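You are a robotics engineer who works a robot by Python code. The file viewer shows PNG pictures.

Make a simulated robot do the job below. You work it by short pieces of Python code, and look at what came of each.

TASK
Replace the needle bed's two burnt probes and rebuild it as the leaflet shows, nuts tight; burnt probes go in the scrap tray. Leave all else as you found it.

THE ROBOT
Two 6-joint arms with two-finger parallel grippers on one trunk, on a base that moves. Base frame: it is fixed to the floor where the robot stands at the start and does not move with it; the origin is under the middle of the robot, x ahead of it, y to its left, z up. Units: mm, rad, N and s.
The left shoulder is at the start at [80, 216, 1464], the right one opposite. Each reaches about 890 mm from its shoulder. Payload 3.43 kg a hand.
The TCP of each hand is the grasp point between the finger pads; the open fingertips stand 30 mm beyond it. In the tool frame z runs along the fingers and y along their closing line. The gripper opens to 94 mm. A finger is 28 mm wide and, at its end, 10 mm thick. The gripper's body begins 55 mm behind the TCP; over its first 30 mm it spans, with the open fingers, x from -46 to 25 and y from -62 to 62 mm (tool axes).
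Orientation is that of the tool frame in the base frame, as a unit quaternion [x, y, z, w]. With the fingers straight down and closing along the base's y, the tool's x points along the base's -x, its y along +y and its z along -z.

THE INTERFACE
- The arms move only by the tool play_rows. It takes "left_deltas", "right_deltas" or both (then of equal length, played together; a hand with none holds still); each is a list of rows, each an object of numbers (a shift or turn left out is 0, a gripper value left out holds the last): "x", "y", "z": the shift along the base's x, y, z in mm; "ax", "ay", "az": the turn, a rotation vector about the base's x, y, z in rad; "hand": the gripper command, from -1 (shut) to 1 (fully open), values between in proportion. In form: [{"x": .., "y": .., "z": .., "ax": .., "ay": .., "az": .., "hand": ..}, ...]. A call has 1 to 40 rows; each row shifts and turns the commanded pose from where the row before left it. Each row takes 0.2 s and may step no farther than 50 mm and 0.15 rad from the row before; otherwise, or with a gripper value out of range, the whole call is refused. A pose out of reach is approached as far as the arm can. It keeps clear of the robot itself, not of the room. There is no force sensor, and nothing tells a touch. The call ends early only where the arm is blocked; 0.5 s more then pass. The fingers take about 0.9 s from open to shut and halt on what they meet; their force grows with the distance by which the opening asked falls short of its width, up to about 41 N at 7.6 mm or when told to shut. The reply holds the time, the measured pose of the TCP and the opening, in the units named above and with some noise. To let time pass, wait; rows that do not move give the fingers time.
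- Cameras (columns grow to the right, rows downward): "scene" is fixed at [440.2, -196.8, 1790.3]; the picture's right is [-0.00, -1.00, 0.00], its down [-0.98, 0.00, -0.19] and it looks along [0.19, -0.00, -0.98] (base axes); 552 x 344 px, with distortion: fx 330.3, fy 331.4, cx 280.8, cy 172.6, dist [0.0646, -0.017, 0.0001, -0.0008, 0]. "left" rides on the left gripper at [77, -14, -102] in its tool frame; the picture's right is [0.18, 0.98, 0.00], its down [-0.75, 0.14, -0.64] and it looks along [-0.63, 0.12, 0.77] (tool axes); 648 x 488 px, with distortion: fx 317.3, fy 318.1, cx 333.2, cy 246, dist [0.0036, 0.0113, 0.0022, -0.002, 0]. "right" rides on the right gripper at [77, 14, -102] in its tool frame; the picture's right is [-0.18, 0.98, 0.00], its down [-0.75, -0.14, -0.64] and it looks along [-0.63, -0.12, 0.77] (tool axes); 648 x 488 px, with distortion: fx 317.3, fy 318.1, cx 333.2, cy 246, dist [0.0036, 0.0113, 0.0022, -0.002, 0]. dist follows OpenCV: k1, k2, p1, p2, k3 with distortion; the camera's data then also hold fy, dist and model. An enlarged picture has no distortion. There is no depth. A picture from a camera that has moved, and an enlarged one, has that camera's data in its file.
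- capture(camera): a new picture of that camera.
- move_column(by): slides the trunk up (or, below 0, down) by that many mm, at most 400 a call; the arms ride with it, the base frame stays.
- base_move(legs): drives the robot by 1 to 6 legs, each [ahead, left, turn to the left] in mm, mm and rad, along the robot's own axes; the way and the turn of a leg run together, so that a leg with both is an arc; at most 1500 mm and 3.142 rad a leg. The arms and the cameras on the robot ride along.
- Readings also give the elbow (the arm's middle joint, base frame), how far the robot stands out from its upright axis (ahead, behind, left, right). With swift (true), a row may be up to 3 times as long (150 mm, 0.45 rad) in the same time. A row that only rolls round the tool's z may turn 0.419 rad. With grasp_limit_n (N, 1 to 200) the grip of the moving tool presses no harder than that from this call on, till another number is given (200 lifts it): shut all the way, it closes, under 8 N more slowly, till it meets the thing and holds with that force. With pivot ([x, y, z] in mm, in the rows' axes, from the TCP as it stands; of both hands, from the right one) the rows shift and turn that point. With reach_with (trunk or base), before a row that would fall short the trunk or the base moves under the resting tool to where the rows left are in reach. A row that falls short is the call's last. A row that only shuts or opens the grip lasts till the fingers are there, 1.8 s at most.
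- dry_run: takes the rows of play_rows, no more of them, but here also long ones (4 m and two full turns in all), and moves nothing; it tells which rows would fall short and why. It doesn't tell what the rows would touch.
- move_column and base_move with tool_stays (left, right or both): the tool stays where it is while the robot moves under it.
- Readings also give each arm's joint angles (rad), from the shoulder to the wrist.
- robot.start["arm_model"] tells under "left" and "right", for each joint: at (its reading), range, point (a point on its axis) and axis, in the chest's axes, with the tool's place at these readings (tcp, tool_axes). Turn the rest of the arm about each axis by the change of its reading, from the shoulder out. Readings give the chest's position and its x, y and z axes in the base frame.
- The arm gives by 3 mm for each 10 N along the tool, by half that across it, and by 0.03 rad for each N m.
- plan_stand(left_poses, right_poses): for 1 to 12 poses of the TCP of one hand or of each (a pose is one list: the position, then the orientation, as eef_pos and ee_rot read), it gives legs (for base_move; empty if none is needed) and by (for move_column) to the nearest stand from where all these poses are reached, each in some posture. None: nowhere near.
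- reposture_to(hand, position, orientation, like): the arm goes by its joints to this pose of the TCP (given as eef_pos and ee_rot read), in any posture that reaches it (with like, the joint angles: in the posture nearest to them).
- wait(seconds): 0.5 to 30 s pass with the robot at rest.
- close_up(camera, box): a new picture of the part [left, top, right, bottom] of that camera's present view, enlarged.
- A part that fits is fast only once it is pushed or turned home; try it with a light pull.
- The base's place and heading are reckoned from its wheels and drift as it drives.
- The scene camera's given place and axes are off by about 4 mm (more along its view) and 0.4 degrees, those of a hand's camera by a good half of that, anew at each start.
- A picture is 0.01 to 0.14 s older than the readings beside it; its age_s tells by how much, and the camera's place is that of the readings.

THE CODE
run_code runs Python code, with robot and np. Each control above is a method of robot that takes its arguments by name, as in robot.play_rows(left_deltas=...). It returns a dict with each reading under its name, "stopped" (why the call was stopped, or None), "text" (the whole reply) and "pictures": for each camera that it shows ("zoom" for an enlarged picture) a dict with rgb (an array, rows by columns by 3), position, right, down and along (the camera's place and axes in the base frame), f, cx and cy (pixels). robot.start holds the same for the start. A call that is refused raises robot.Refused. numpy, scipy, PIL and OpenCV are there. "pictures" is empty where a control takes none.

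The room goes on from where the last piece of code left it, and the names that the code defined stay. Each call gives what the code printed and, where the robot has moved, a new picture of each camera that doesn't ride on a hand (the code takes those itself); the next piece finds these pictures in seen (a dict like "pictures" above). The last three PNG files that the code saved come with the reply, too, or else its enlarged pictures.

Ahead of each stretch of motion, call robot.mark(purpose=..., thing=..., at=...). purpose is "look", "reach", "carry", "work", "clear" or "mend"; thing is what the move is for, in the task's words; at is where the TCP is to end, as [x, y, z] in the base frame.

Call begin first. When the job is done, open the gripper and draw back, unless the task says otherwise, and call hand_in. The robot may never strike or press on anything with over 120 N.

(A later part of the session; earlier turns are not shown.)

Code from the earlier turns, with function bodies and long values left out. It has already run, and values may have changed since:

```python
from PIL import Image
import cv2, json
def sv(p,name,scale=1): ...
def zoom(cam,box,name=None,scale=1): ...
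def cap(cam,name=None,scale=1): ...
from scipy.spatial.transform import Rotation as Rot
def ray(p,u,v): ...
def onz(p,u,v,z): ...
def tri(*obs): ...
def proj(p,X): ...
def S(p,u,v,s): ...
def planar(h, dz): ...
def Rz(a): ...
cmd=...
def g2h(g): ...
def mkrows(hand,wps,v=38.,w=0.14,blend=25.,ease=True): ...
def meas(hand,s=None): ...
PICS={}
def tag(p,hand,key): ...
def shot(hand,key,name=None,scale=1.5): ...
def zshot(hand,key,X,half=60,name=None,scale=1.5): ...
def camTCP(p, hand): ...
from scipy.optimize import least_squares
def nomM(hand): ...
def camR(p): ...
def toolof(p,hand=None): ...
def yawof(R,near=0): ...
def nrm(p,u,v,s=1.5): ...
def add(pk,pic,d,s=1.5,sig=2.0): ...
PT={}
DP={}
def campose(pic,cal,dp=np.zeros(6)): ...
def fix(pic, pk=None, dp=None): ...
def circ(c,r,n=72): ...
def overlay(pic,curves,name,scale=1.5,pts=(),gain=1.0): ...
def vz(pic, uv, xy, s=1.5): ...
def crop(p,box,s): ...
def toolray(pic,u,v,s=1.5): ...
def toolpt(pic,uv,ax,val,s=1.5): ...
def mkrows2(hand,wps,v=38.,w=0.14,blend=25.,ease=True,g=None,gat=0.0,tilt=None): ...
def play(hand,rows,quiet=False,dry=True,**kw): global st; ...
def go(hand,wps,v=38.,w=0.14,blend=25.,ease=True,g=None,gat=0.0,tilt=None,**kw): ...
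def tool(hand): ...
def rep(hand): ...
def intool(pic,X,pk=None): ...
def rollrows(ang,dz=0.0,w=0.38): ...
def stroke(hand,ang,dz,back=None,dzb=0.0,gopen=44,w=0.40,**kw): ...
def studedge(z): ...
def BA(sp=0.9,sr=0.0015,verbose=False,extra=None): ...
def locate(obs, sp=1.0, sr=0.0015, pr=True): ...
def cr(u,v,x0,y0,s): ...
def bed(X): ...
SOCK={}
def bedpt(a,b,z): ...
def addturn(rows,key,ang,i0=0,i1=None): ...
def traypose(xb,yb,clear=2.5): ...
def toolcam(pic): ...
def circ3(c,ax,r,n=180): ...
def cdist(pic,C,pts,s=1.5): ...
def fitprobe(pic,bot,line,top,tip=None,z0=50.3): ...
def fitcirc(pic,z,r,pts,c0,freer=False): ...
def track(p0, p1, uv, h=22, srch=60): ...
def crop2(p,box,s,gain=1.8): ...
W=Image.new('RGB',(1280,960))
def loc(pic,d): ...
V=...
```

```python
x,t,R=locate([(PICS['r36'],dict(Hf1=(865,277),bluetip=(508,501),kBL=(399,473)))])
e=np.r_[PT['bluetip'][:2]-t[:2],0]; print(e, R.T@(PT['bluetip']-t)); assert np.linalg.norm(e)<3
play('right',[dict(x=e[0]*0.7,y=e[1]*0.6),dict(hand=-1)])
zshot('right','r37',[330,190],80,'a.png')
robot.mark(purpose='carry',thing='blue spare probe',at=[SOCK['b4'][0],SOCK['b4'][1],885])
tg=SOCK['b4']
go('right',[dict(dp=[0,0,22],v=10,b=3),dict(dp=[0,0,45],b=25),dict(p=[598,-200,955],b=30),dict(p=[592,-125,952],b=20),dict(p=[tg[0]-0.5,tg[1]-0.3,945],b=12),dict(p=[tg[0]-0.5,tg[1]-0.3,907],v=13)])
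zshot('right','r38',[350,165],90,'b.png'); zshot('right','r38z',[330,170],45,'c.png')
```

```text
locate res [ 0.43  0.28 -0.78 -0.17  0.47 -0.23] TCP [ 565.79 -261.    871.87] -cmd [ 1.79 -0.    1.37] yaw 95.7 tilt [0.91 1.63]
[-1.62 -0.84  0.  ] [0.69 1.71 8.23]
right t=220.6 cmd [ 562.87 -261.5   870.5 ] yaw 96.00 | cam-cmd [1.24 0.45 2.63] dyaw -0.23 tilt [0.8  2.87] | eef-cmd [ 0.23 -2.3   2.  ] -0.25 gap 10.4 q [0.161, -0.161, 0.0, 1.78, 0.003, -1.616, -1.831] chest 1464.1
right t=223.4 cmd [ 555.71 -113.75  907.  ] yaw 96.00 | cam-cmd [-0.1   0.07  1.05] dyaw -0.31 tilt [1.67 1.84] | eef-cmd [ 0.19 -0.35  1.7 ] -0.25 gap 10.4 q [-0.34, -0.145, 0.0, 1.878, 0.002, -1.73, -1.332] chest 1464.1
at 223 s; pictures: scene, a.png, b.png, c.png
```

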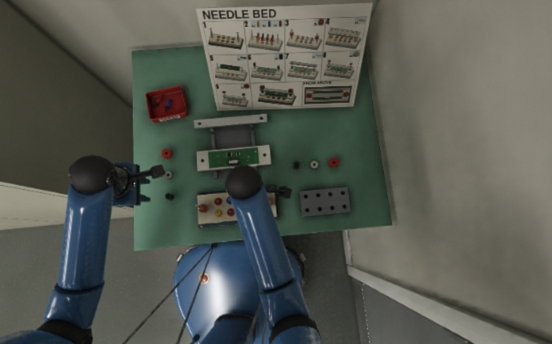

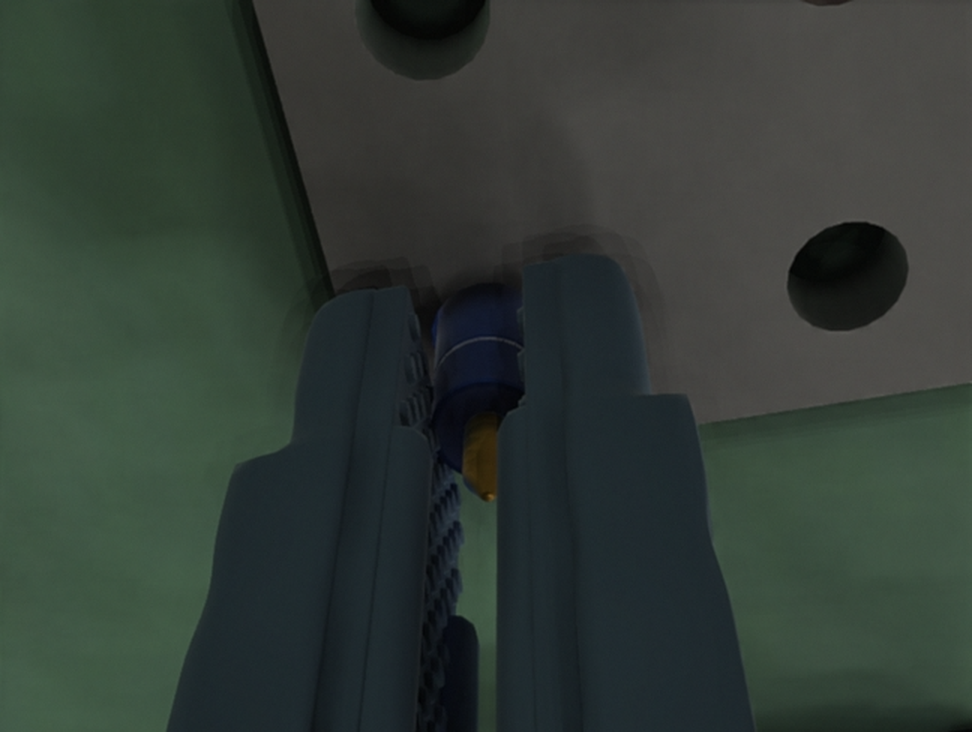

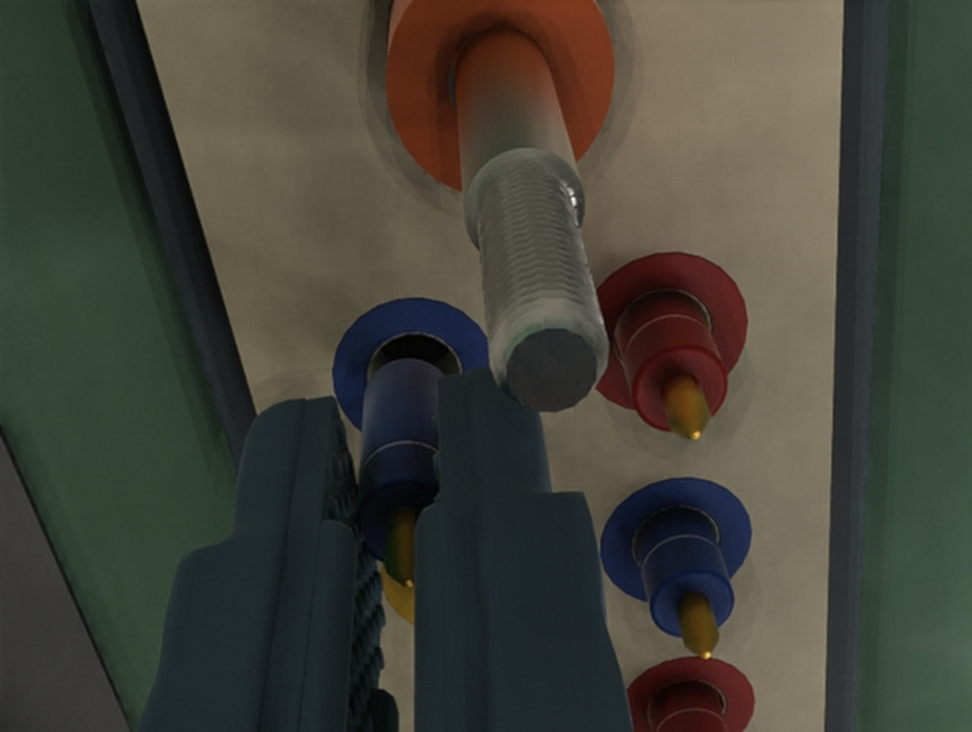

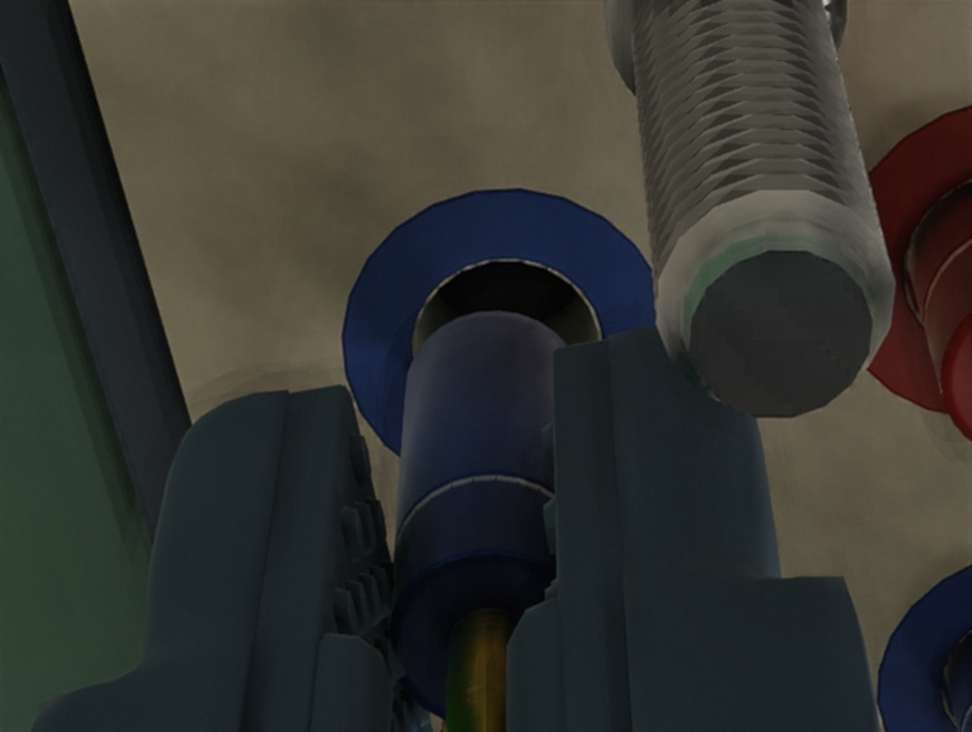

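```python
pz=PICS['r38z']
xp=fitprobe(pz,[(409,368),(425,340),(455,319),(490,311),(525,317),(555,333)],[(400,527),(420,502),(450,484),(490,478),(520,481),(551,495)],[(394,605),(415,580),(450,560),(490,555),(530,559)],(PICS['r37'],(489,498)),z0=51.7)
d0=dict(sf3=(676,541),sb4=(412,375),postR=(552,370))
x,t,R=locate([(PICS['r38'],d0)])
a=fix(pz,dp=x)
c,res=fitcirc(a,850,6.43,[(412,345),(425,305),(460,271),(505,260),(550,270),(585,297),(601,335)],SOCK['b4']); print(c,res,SOCK['b4'])
B=t+R@xp[:3]; e=c[:2]-B[:2]; print('foot',B,'need',e)
assert np.linalg.norm(e)<2
play('right',[dict(x=e[0]*0.7,y=e[1]*0.7,z=-(B[2]-851.8))])
zshot('right','r39',[350,165],90,'b.png'); zshot('right','r39z',[330,170],45,'c.png')
```

```text
probe [ 0.57 -0.25 51.88] tilt mrad [6.64 1.98] res [ 0.1   0.58  0.73  0.93  0.77  1.11 -0.43 -0.95 -1.26 -2.12 -1.59 -1.37  1.03  1.2   1.46  1.02  1.91  0.36  0.22  0.07 -1.08  1.26]
locate res [-0.27  0.58  0.63 -0.22 -0.29  0.01] TCP [ 556.58 -112.57  908.45] -cmd [0.87 1.17 1.45] yaw 95.69 tilt [1.3  2.05]
[ 556.01 -113.04    6.43] [ 1.69 -0.22  0.28 -0.35 -0.6   0.82  1.23  0.42] [ 556.21 -113.45  850.  ]
foot [ 556.95 -113.01  856.57] need [-0.94 -0.03]
right t=224.0 cmd [ 555.05 -113.77  902.23] yaw 96.00 | cam-cmd [0.13 0.41 1.08] dyaw -0.24 tilt [ 1.41 -0.03] | eef-cmd [ 0.55 -0.03  0.47] -0.25 gap 10.4 q [-0.34, -0.148, 0.0, 1.862, 0.002, -1.71, -1.33] chest 1464.1
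at 224 s; pictures: scene, b.png, c.png
```

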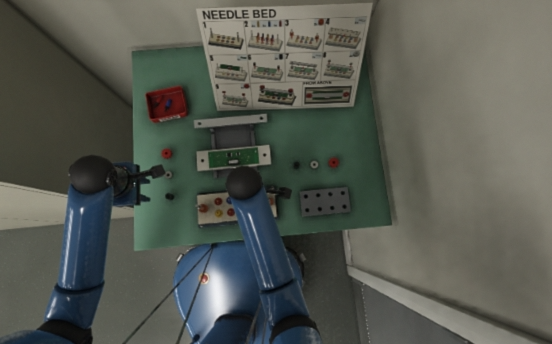

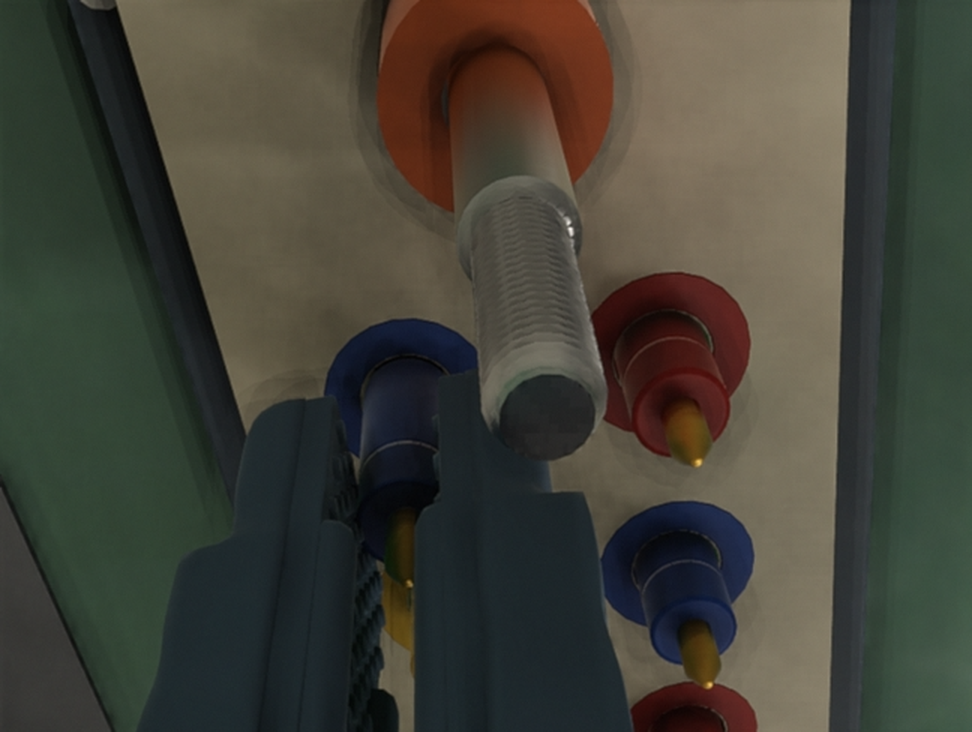

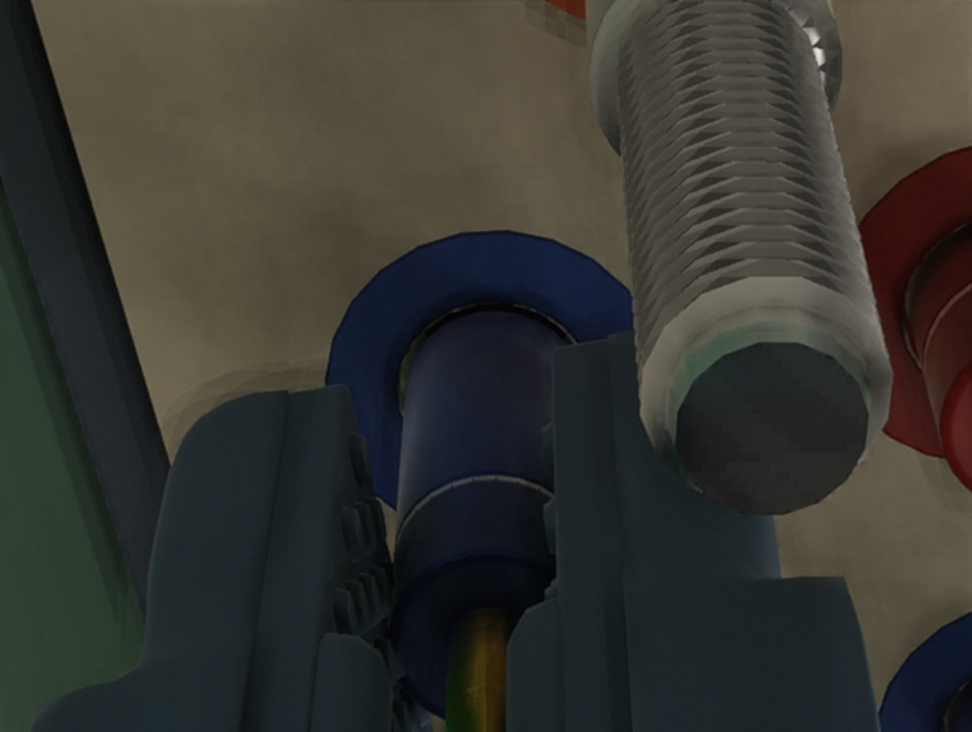

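```python
x,t,R=locate([(PICS['r39'],dict(sf3=(677,566),postR=(547,416),sb4=(405,396)))])
c,res=fitcirc(fix(PICS['r39z'],dp=x),850,6.43,[(400,405),(402,365),(420,334),(455,311),(495,303),(535,312),(573,341)],SOCK['b4'])
B=t+R@xp[:3]; e=c[:2]-B[:2]; print('foot',B,'need',e,res); assert np.linalg.norm(e)<1
robot.mark(purpose='work',thing='blue spare probe',at=[SOCK['b4'][0],SOCK['b4'][1],885])
play('right',[dict(x=e[0]*0.6,y=e[1]*0.6,z=-2.5),dict(z=-3.5)])
t,_,_=tool('right'); zshot('right','r40z',[330,170],45,'a.png')
if t[2]-cmd['right']['p'][2]<3.0:
    play('right',[dict(z=-4),dict(z=-4),dict(z=-4),dict(z=-3)])
    zshot('right','r41z',[330,170],45,'b.png')
```

```text
locate res [-0.79  0.13 -0.26 -0.17  1.13  0.29] TCP [ 555.78 -112.85  902.81] -cmd [0.73 0.92 0.58] yaw 95.76 tilt [1.14 0.34]
foot [ 556.14 -113.37  850.93] need [-0.04  0.35] [-0.17  0.3   0.43 -0.53  0.06 -0.25  0.42  0.04]
right t=224.7 cmd [ 555.03 -113.56  896.23] yaw 96.00 | cam-cmd [1.87 1.11 1.43] dyaw -0.30 tilt [3.65 3.07] | eef-cmd [-0.13 -1.24  0.97] -0.25 gap 10.4 q [-0.34, -0.148, 0.0, 1.845, 0.002, -1.693, -1.33] chest 1464.1
right t=225.8 cmd [ 555.03 -113.56  881.23] yaw 96.00 | cam-cmd [0.01 0.18 6.06] dyaw -0.31 tilt [3.91 0.78] | eef-cmd [ 0.37 -0.54  5.47] -0.25 gap 10.4 q [-0.342, -0.148, 0.0, 1.808, 0.0, -1.656, -1.33] chest 1461.9
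at 226 s; pictures: scene, a.png, b.png
```

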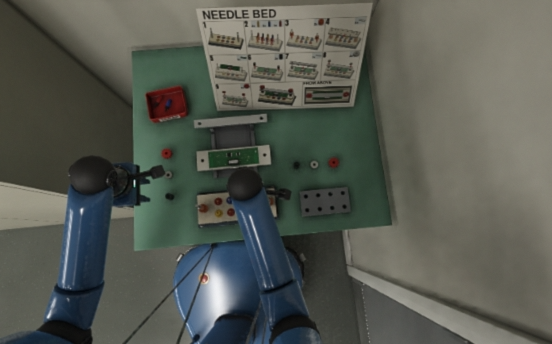

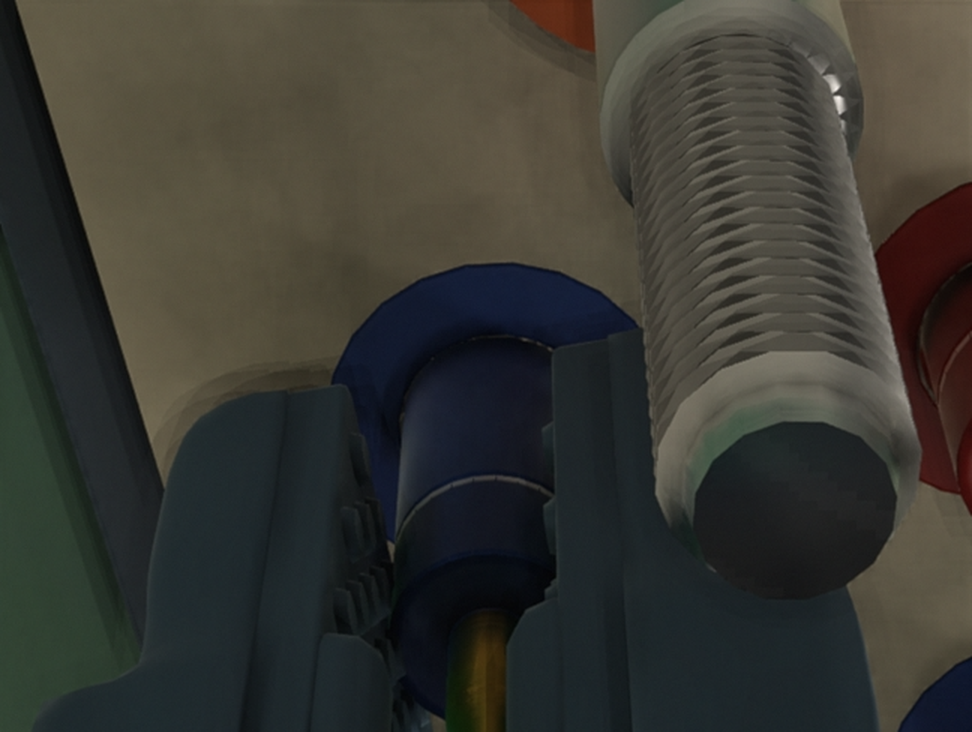

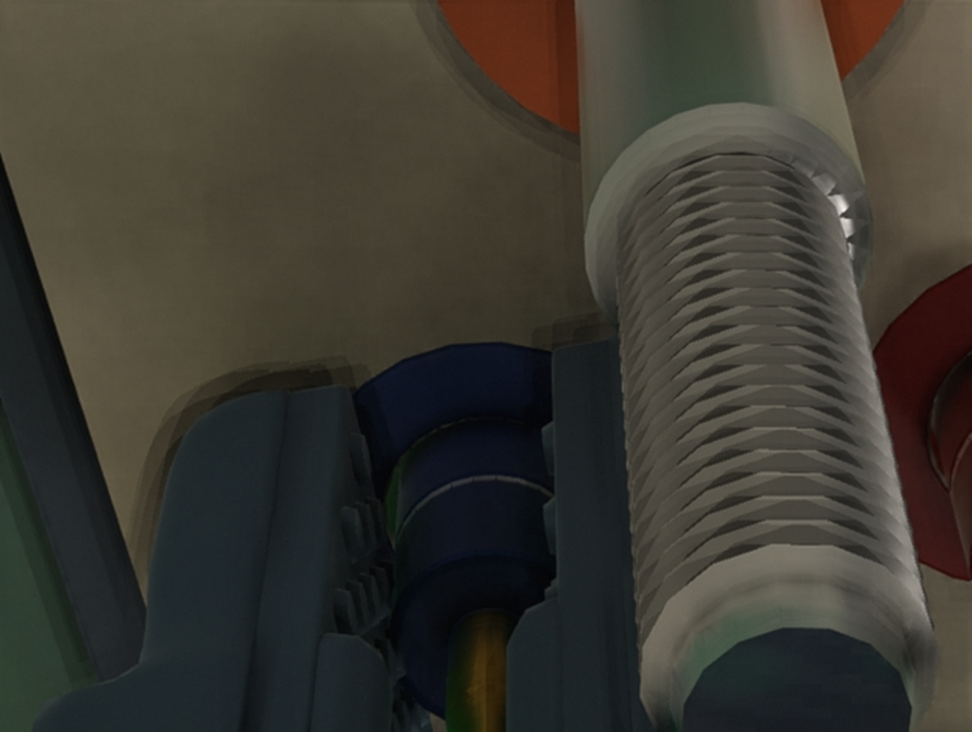

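```python
robot.mark(purpose='clear',thing='blue spare probe',at=[556,-113,950])
play('right',[dict(z=3.5),dict(hand=g2h(24))])
robot.mark(purpose='reach',thing='plate with board',at=[676,-50,856])
go('right',[dict(dp=[0,0,32],v=16,b=5),dict(dp=[0,0,30],b=20),dict(p=[590,-100,955])])
shot('right','r42','a.png'); zshot('right','r42a',[450,170],110,'b.png')
```

```text
right t=226.7 cmd [ 555.03 -113.56  884.73] yaw 96.00 | cam-cmd [-0.1   0.09  0.17] dyaw -0.21 tilt [ 3.28 -0.25] | eef-cmd [0.17 0.66 1.27] -0.25 gap 24.3 q [-0.342, -0.148, 0.0, 1.808, 0.0, -1.655, -1.328] chest 1464.7
right t=228.2 cmd [ 590. -100.  955.] yaw 96.00 | cam-cmd [-3.14  0.75 -0.37] dyaw -0.25 tilt [ 1.13 -0.94] | eef-cmd [-1.  -0.5  2.5] -0.25 gap 24.3 q [-0.347, -0.035, 0.0, 1.916, 0.0, -1.878, -1.323] chest 1464.8
at 228 s; pictures: scene, a.png, b.png
```

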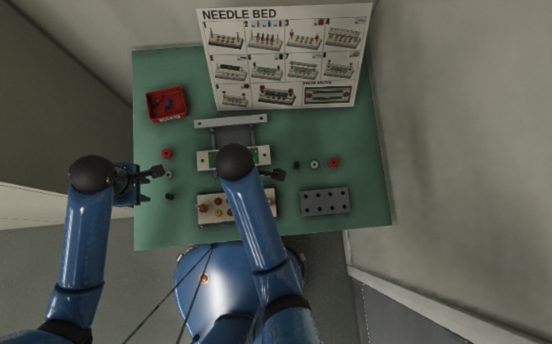

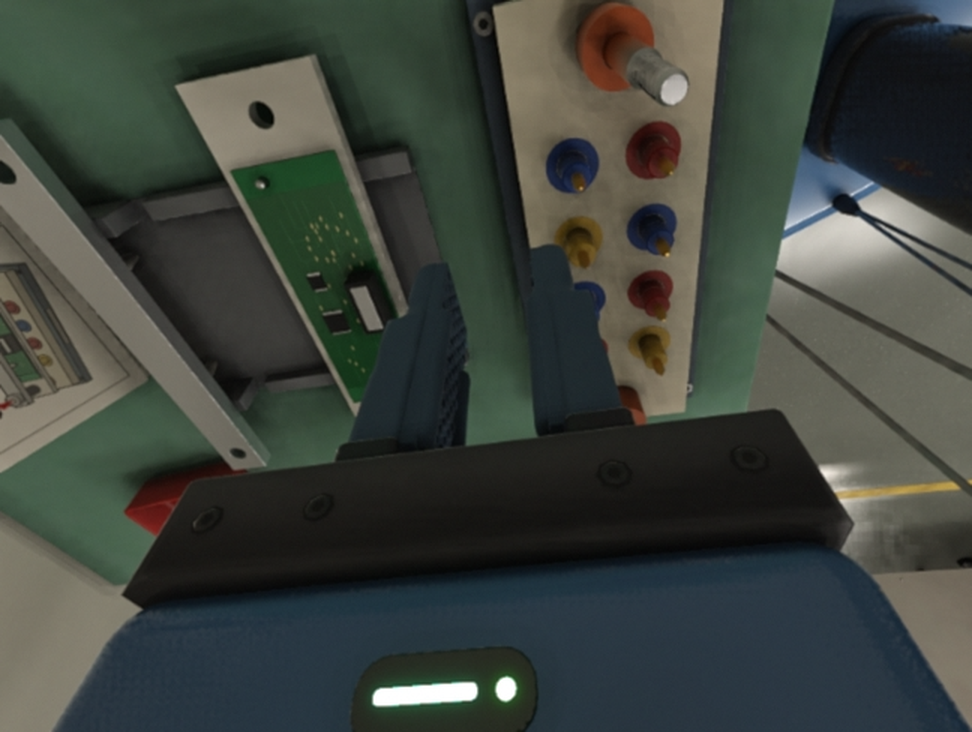

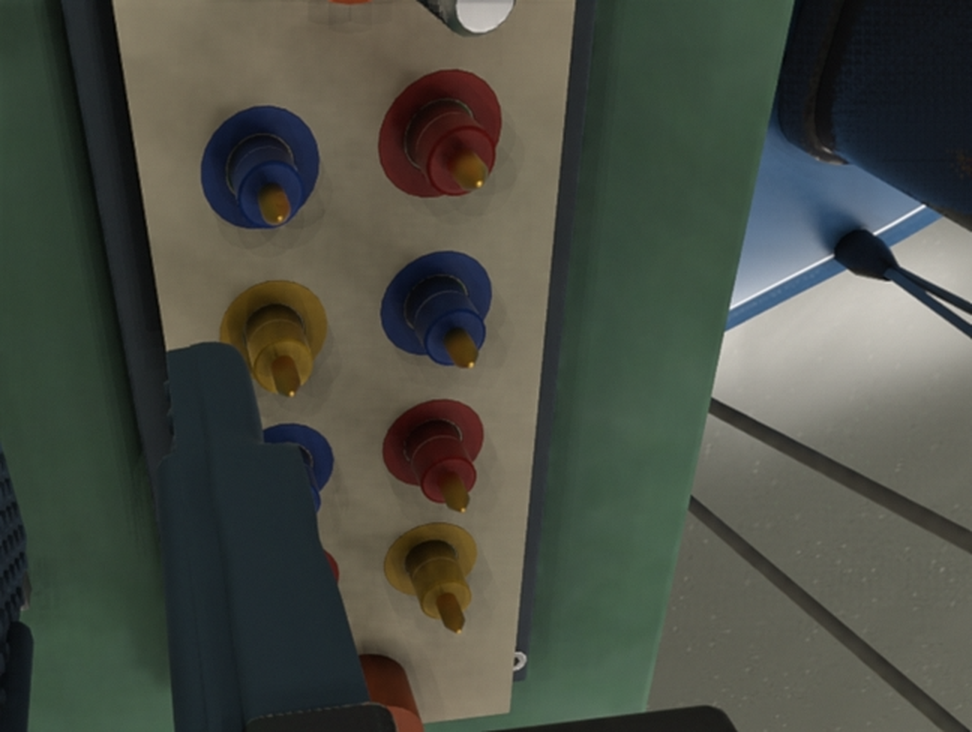

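```python
d=dict(sb4=(260,167),sf4=(440,133),sf3=(436,303),sf2=(433,443),sf1=(430,562))
x,t,R=locate([(PICS['r42a'],d),(PICS['r42'],dict(scrBR=(483,24),postR=(673,89)))])
a=fix(PICS['r42a'],dp=x)
for n,uv in dict(b4=(280,219),f4=(478,184),f3=(471,365),f2=(462,510),f1=(460,631),b3=(291,394)).items(): print(n,onz(*S(a,*uv,1.5),877.5)[:2]-SOCK[n][:2],vz(a,uv,SOCK[n]))
zshot('right','r42b',[180,120],90,'a.png')
go('right',[dict(p=[645,-68,950],b=25),dict(p=[676,-50,905],v=25)],g=78)
shot('right','r43','b.png'); zshot('right','r43a',[335,265],55,'c.png'); zshot('right','r43b',[320,75],75)
```

```text
locate res [-0.7  -0.08 -0.22  0.35 -0.11  0.55 -0.16  0.55  0.04 -0.38 -0.43 -0.28  0.76 -0.46] TCP [588.69 -98.61 955.3 ] -cmd [-1.31  1.39  0.3 ] yaw 95.73 tilt [ 1.82 -0.57]
b4 [-0.57  0.33] (np.float64(878.8223521695296), 0.4183040519943671)
f4 [0.21 0.4 ] (np.float64(877.8339717356182), 0.4268363737518466)
f3 [0.01 0.05] (np.float64(877.5635974971876), 0.03865502807785104)
f2 [ 0.55 -0.6 ] (np.float64(876.5142906331446), 0.2197366072681762)
f1 [-0.21 -0.72] (np.float64(876.8985048922546), 0.47598685607966135)
b3 [-0.22  0.17] (np.float64(877.8929458242744), 0.16121966722420994)
right t=229.8 cmd [676. -50. 905.] yaw 96.00 | cam-cmd [ 0.13  2.   -0.08] dyaw -0.26 tilt [1.61 1.45] | eef-cmd [-0.5  0.2  0.9] -0.25 gap 77.9 q [-0.386, 0.23, 0.0, 1.429, 0.003, -1.656, -1.285] chest 1464.8
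at 230 s; pictures: scene, a.png, b.png, c.png
```

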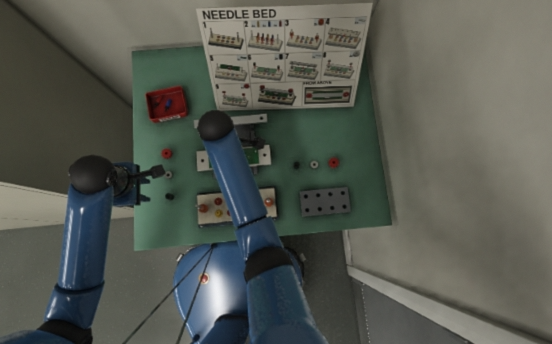

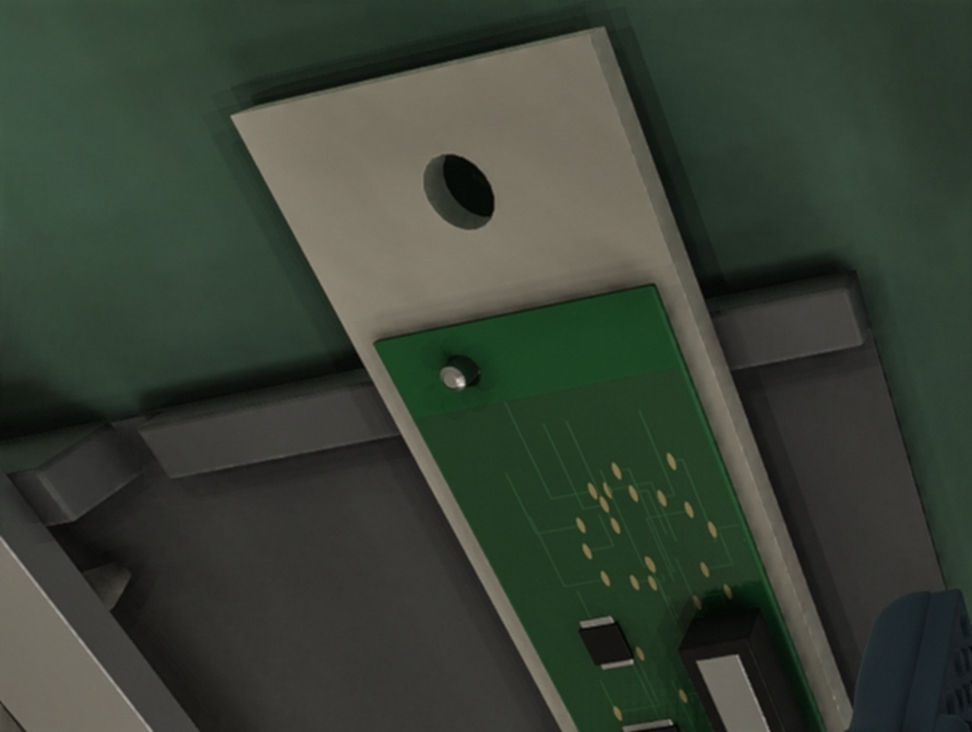

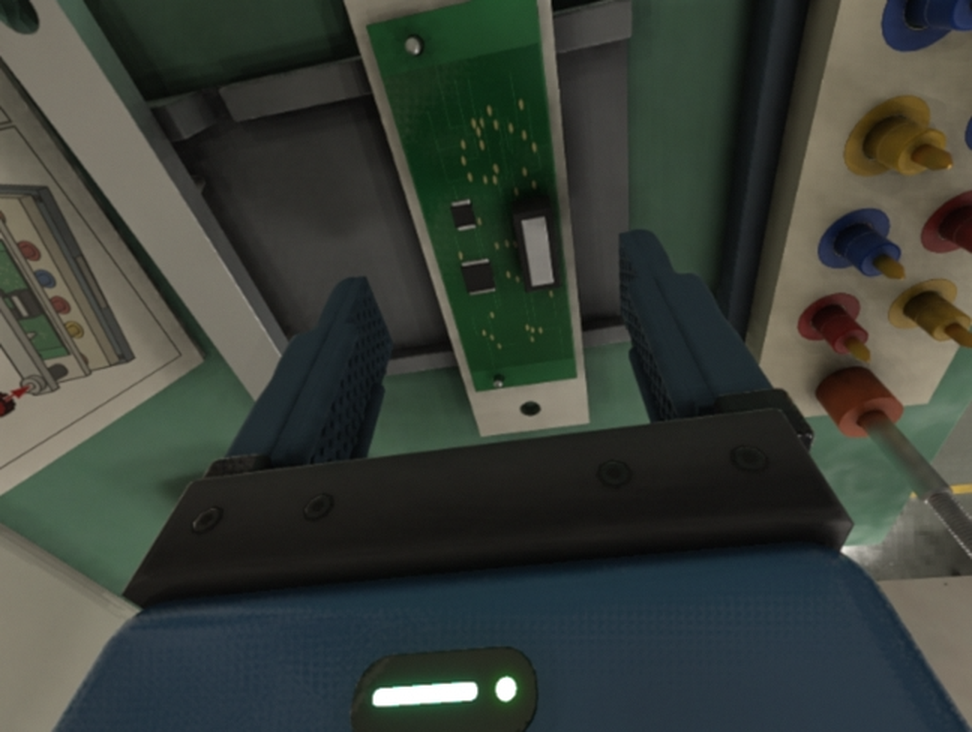

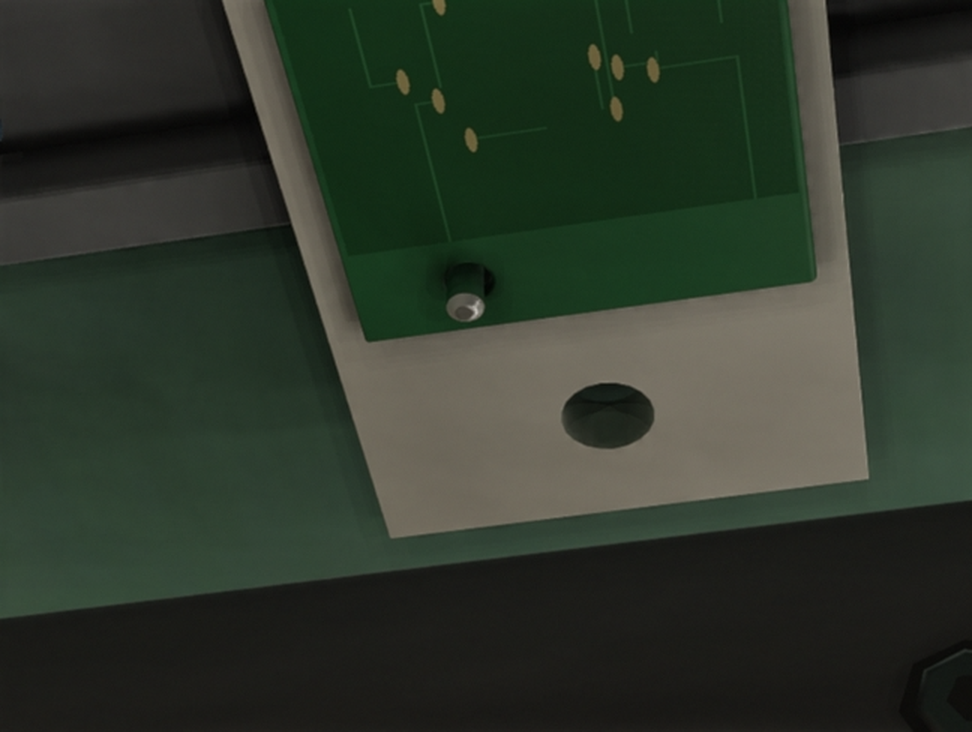

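```python
add('r42',PICS['r42a'],dict(ringb4=(260,167),ringf4=(440,133),ringf3=(436,303),ringf1=(430,562)))
add('r42',PICS['r42'],dict(scrBR=(483,24),postR=(673,89),blkFL=(685,412),barholeL=(237,453)),sig=1.0)
add('r22',PICS['r22a'],dict(ringb4=(416,514),ringf4=(612,480))); add('r22',PICS['r22b'],dict(ringb3=(397,221),ringb2=(416,369),ringb1=(433,497)))
add('r42',PICS['r42b'],dict(P_hR=(459,192),P_BR=(230,116),P_FR=(590,32),P_pinR=(451,380),P_pcbBR=(374,343),P_pcbFR=(654,285),P_pad1=(672,461),P_pad2=(605,579),railBRi=(171,478),railFRi=(862,343),blkR_fi=(67,522)))
add('r22',PICS['r22c'],dict(P_hR=(648,190),P_BR=(474,135),P_FR=(752,73),P_pinR=(641,330),P_pcbBR=(582,302),P_pcbFR=(800,260),P_pad1=(813,393),P_pad2=(760,483)))
add('r22',PICS['r22'],dict(P_hL=(393,412),P_FL=(436,422)),sig=1.0)
add('r43',PICS['r43a'],dict(P_hL=(608,416),P_BL=(390,538),P_FL=(869,479),P_pinL=(465,312)))
add('r43',PICS['r43'],dict(P_pinR=(412.5,46),P_pcbBR=(368,27),P_pad1=(521,104.5),P_pad2=(470,177.5),railBRi=(235,122),railFRi=(630,37),ringb1=(829,318),ringb2=(854,239),ringb3=(887,136)),sig=1.0)
BA()
for k in PT:
    if k.startswith('P_'): print(k,PT[k])
u=PT['P_hL']-PT['P_hR']; PM=(PT['P_hL']+PT['P_hR'])/2; print('span',np.linalg.norm(u),np.rad2deg(np.arctan2(-u[0],u[1])),PM)
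u2=PT['postL']-PT['postR']; print('posts',np.linalg.norm(u2),np.rad2deg(np.arctan2(-u2[0],u2[1])),(PT['postL']+PT['postR'])/2)
t=toolof(PICS['r43'])[0]+DP['r43'][:3]; e=np.r_[PM[:2],856.2]-t; print(t,e)
go('right',[dict(dp=[e[0],e[1],-18],v=18,b=4),dict(dp=[0,0,e[2]+18])],v=13)
shot('right','plate_pre2','a.png')
```

```text
rms 0.50 worst [('r9', 'blkBR', 2.5), ('r3', 'plBR', 2.3), ('l3', 'plBL', 2.0), ('l2', 'postL', 1.9)]
calR [ 2.7   1.24 -3.03  0.92 -0.91 -2.43] calL [-0.82 -2.21  1.16  1.22 -4.1   4.6 ] sdL [0.55 0.55 0.64 1.42 1.79 1.69]
P_BR [ 717.   -152.93  836.11]
P_FL [637.15  53.75 839.23]
P_FR [ 659.17 -158.83  834.51]
P_hL [667.23  41.87 838.26]
P_hR [ 687.63 -139.5   833.68]
P_pad1 [664.57 -96.01 839.69]
P_pad2 [683.6  -74.96 840.09]
P_pcbBR [ 708.18 -119.55  838.98]
P_pcbFR [ 658.91 -124.7   839.11]
P_pinR [ 695.2  -114.41  844.23]
span 182.57019169192793 6.415857103169766 [677.43 -48.81 835.97]
posts 183.8557315849789 5.75655055925998 [534.15 -64.09 936.52]
[675.99 -48.85 905.07] [  1.44   0.04 -48.87]
right t=231.1 cmd [677.44 -49.96 856.13] yaw 96.00 | cam-cmd [ 0.14  0.88 -1.11] dyaw -0.30 tilt [0.59 2.67] | eef-cmd [-0.14 -0.84  0.47] -0.25 gap 77.9 q [-0.382, 0.248, 0.0, 1.251, 0.003, -1.497, -1.288] chest 1464.8
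at 231 s; pictures: scene, a.png
```

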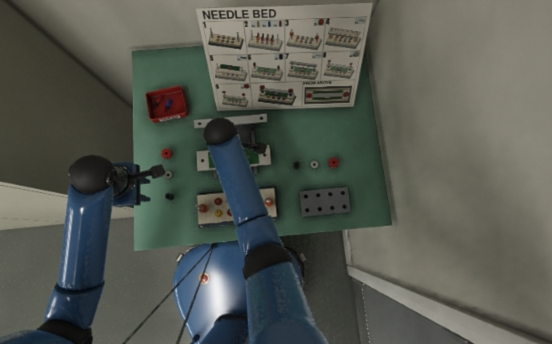

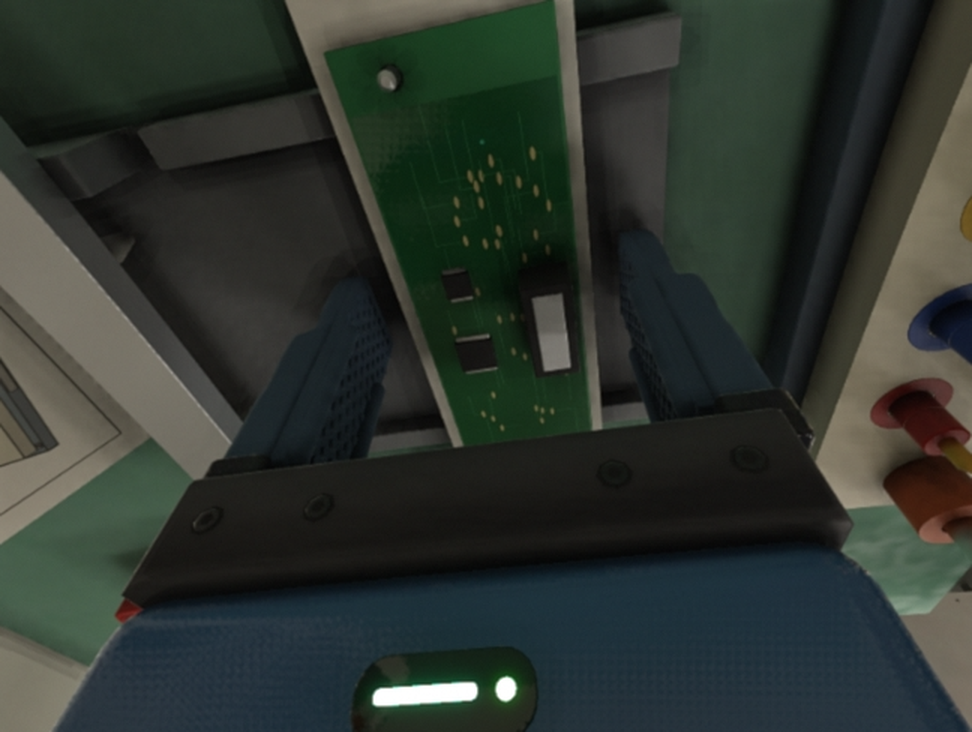

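```python
play('right',[dict(hand=-1)])
shot('right','plate_grip2'); zshot('right','plate_grip2A',[310,80],80); zshot('right','plate_grip2B',[335,230],70)
Image.fromarray(np.hstack([PICS['plate_gripA']['rgb'],PICS['plate_grip2A']['rgb']])).point(lambda v:min(255,v*1.4)).save('a.png')
Image.fromarray(np.hstack([PICS['plate_gripB']['rgb'],PICS['plate_grip2B']['rgb']])).point(lambda v:min(255,v*1.4)).save('b.png')
sv(PICS['plate_gripA'],'c.png',1.5)
```

```text
right t=232.4 cmd [677.44 -49.96 856.13] yaw 96.00 | cam-cmd [ 0.1   0.79 -1.19] dyaw -0.31 tilt [1.98 2.78] | eef-cmd [-0.24 -0.84  0.37] -0.25 gap 57.9 q [-0.382, 0.248, 0.0, 1.251, 0.003, -1.496, -1.288] chest 1464.8
at 232 s; pictures: scene, a.png, b.png, c.png
```

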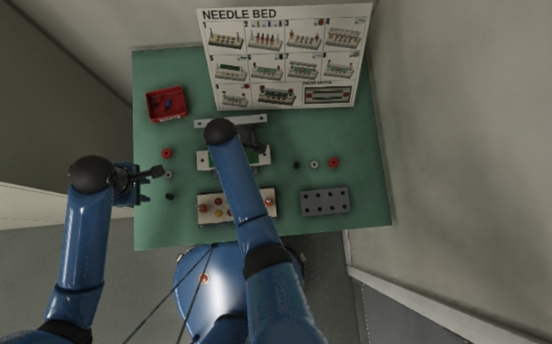

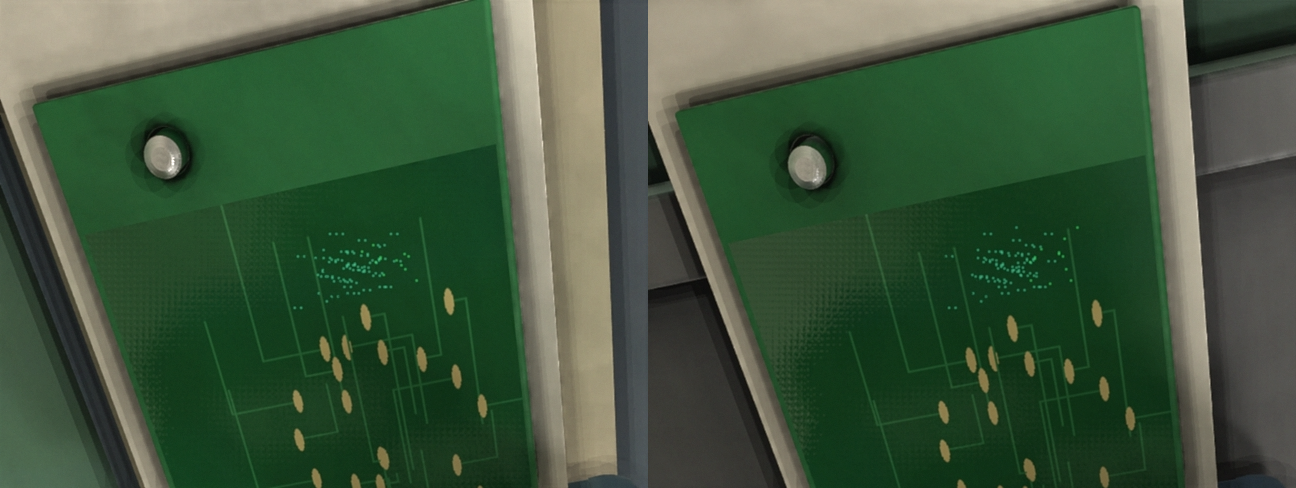

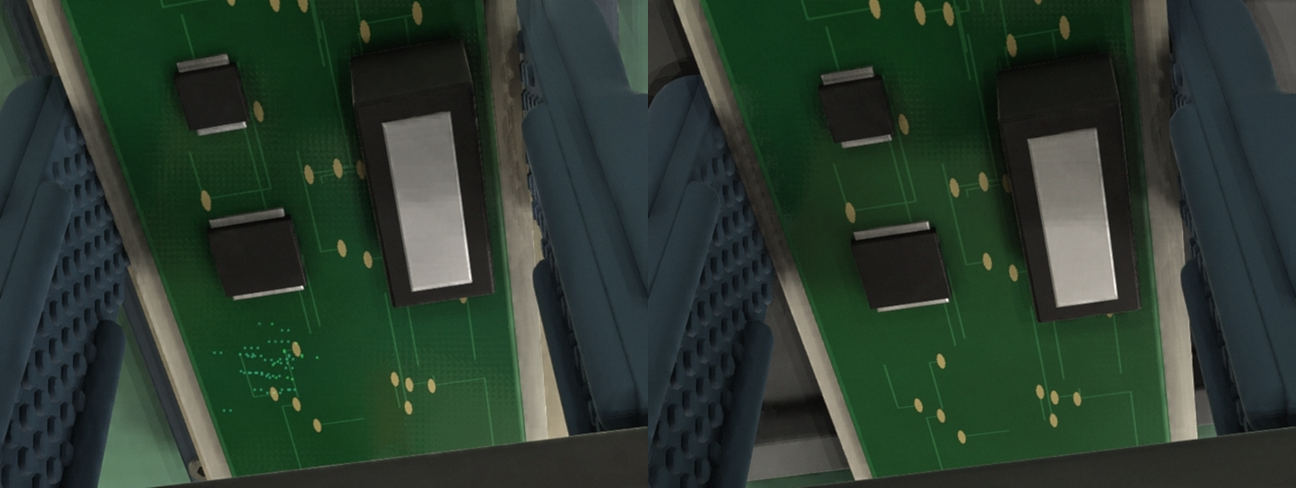

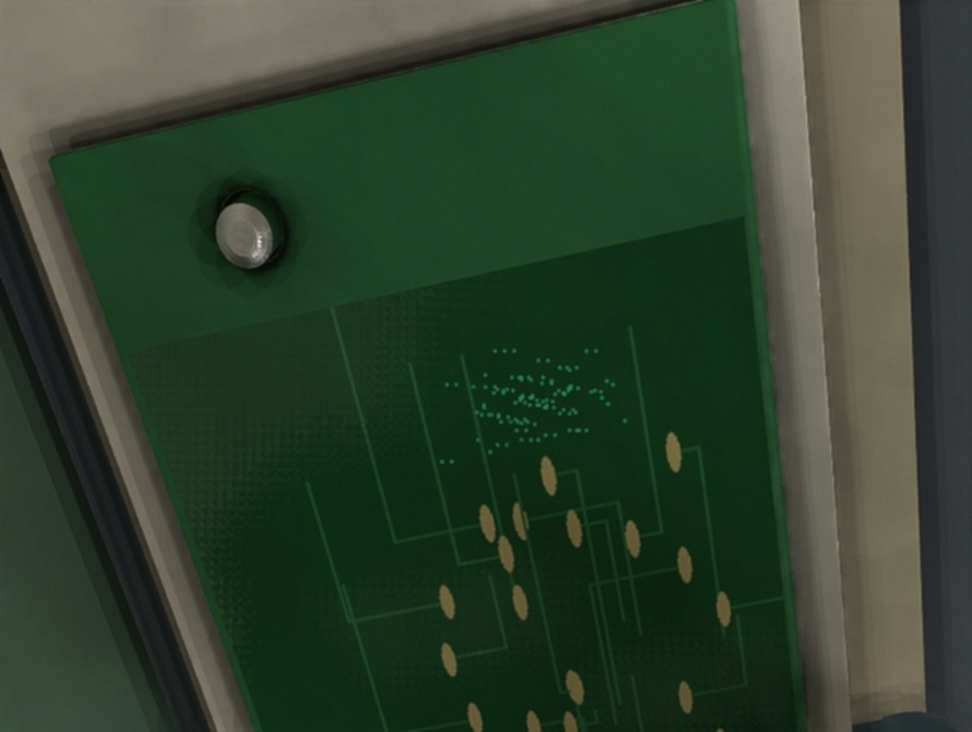

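```python
def padlist(p):
    im=p['rgb'].astype(int); m=((im[...,0]>70)&(im[...,0]-im[...,2]>30)&(im[...,0]>im[...,1])).astype(np.uint8)
    n,l,s_,c=cv2.connectedComponentsWithStats(m); return np.array([c[i] for i in range(1,n) if 60<s_[i,4]<300 and s_[i,3]<35 and s_[i,2]<16])
def platemove(k0,k1):
    X=[];obs=[]
    for s_ in 'AB':
        p0=PICS[k0+s_];p1=PICS[k1+s_]; a=padlist(p0); b=padlist(p1)
        for q in a:
            dd=np.linalg.norm(b-(q+[-1,12]),axis=1); j=np.argmin(dd)
            if dd[j]<7: X.append(toolpt(p0,q,2,19.7,1)); obs.append((toolcam(p1),b[j]))
    X=np.array(X)
    def f(x):
        Y=Rot.from_rotvec(x[3:]).apply(X-[0,0,20])+[0,0,20]+x[:3]
        return np.r_[np.concatenate([proj(p,y)[0]-uv for (p,uv),y in zip(obs,Y)])/0.4,x[3:]/0.02]
    s=least_squares(f,np.zeros(6),loss='soft_l1',x_scale=[1,1,1,.01,.01,.01]); print(len(X),'move',s.x[:3],s.x[3:]*1000,'rms',np.sqrt((s.fun**2).mean())); return s.x
mv=platemove('plate_grip','plate_grip2')
u2=PT['postL']-PT['postR']; UL=np.r_[u2[:2]/np.linalg.norm(u2[:2]),0]; UX=np.array([UL[1],-UL[0],0]); MID=(PT['postL']+PT['postR'])/2
PLC=np.mean([PT[k] for k in ['plFL','plFR','plBL','plBR']],0); dpin=PT['pinR']-PLC; print('pin in plate',dpin@UX,dpin@UL,dpin[2])
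def edgefit(p,u0,v0,u1,v1,sign):
    g=p['rgb'].astype(float).mean(2); out=[]
    for v in np.linspace(v0,v1,12).astype(int):
        uc=int(u0+(u1-u0)*(v-v0)/(v1-v0)); row=g[v,max(0,uc-6):uc+7]; d=sign*np.diff(row); k=np.argmax(d)
        w=np.clip(d[max(0,k-1):k+2],0,None); out.append((max(0,uc-6)+max(0,k-1)+0.5+(w@np.arange(len(w)))/w.sum(),v))
    return out
zt=21.3+mv[2]
E1=np.array([toolpt(PICS['plate_grip2A'],q,2,zt,1) for q in edgefit(PICS['plate_grip2A'],534,10,566,465,-1)]); print('front edge',E1[[0,5,11]])
E2=np.array([toolpt(PICS['plate_grip2A'],q,2,zt,1) for q in edgefit(PICS['plate_grip2A'],8,125,130,465,1)]); print('back edge',E2[[0,5,11]])
E3=np.array([toolpt(PICS['plate_grip2B'],q,2,zt,1) for q in edgefit(PICS['plate_grip2B'],155,350,200,468,1)]); print('back edge far',E3[[0,5,11]])
pin0=toolpt(PICS['plate_gripA'],(241.5,236),2,14.7); pin1=toolpt(PICS['plate_grip2A'],(158*1.5,167.5*1.5),2,14.7+mv[2]); print(pin0,pin1)
```

```text
21 move [-0.54 -0.43 -2.22] [-12.09   3.25   4.59] rms 2.326890966933513
pin in plate 11.877083541260946 -66.96971288216848 6.609475013220617
front edge [[71.35 28.73 19.08]
 [52.19 28.74 19.08]
 [21.65 28.77 19.08]]
back edge [[ 71.87 -29.31  19.08]
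 [ 56.03 -29.44  19.08]
 [ 32.31 -29.39  19.08]]
back edge far [[-28.44 -29.25  19.08]
 [-40.14 -29.25  19.08]
 [-55.99 -29.2   19.08]]
[ 66.34 -12.31  14.7 ] [ 65.76 -12.41  12.48]
at 232 s; pictures: none, as the robot has not moved
```

```python
PIN=np.array([-1.2,-0.35,25.2])  # plate underside centre in tool
robot.mark(purpose='carry',thing='plate with board',at=[533.9,-65.3,897])
go('right',[dict(dp=[0,0,25],v=12,b=5),dict(p=[650,-53,965],b=45),dict(p=[533.7,-65.7,977],b=8),dict(p=[533.7,-65.7,966],v=10)],v=30)
shot('right','r44','a.png'); zshot('right','r44L',[110,240],75,'b.png'); zshot('right','r44R',[110,75],70,'c.png'); zshot('right','r44A',[310,80],80); zshot('right','r44B',[335,230],70)
```

```text
right t=235.0 cmd [533.7 -65.7 966. ] yaw 96.00 | cam-cmd [ 0.6  -1.32 -1.74] dyaw -0.18 tilt [1.46 3.17] | eef-cmd [ 1.5 -1.5 -0.6] -0.25 gap 57.9 q [-0.51, -0.127, 0.0, 2.039, 0.003, -1.906, -1.161] chest 1464.8
at 235 s; pictures: scene, a.png, b.png, c.png
```

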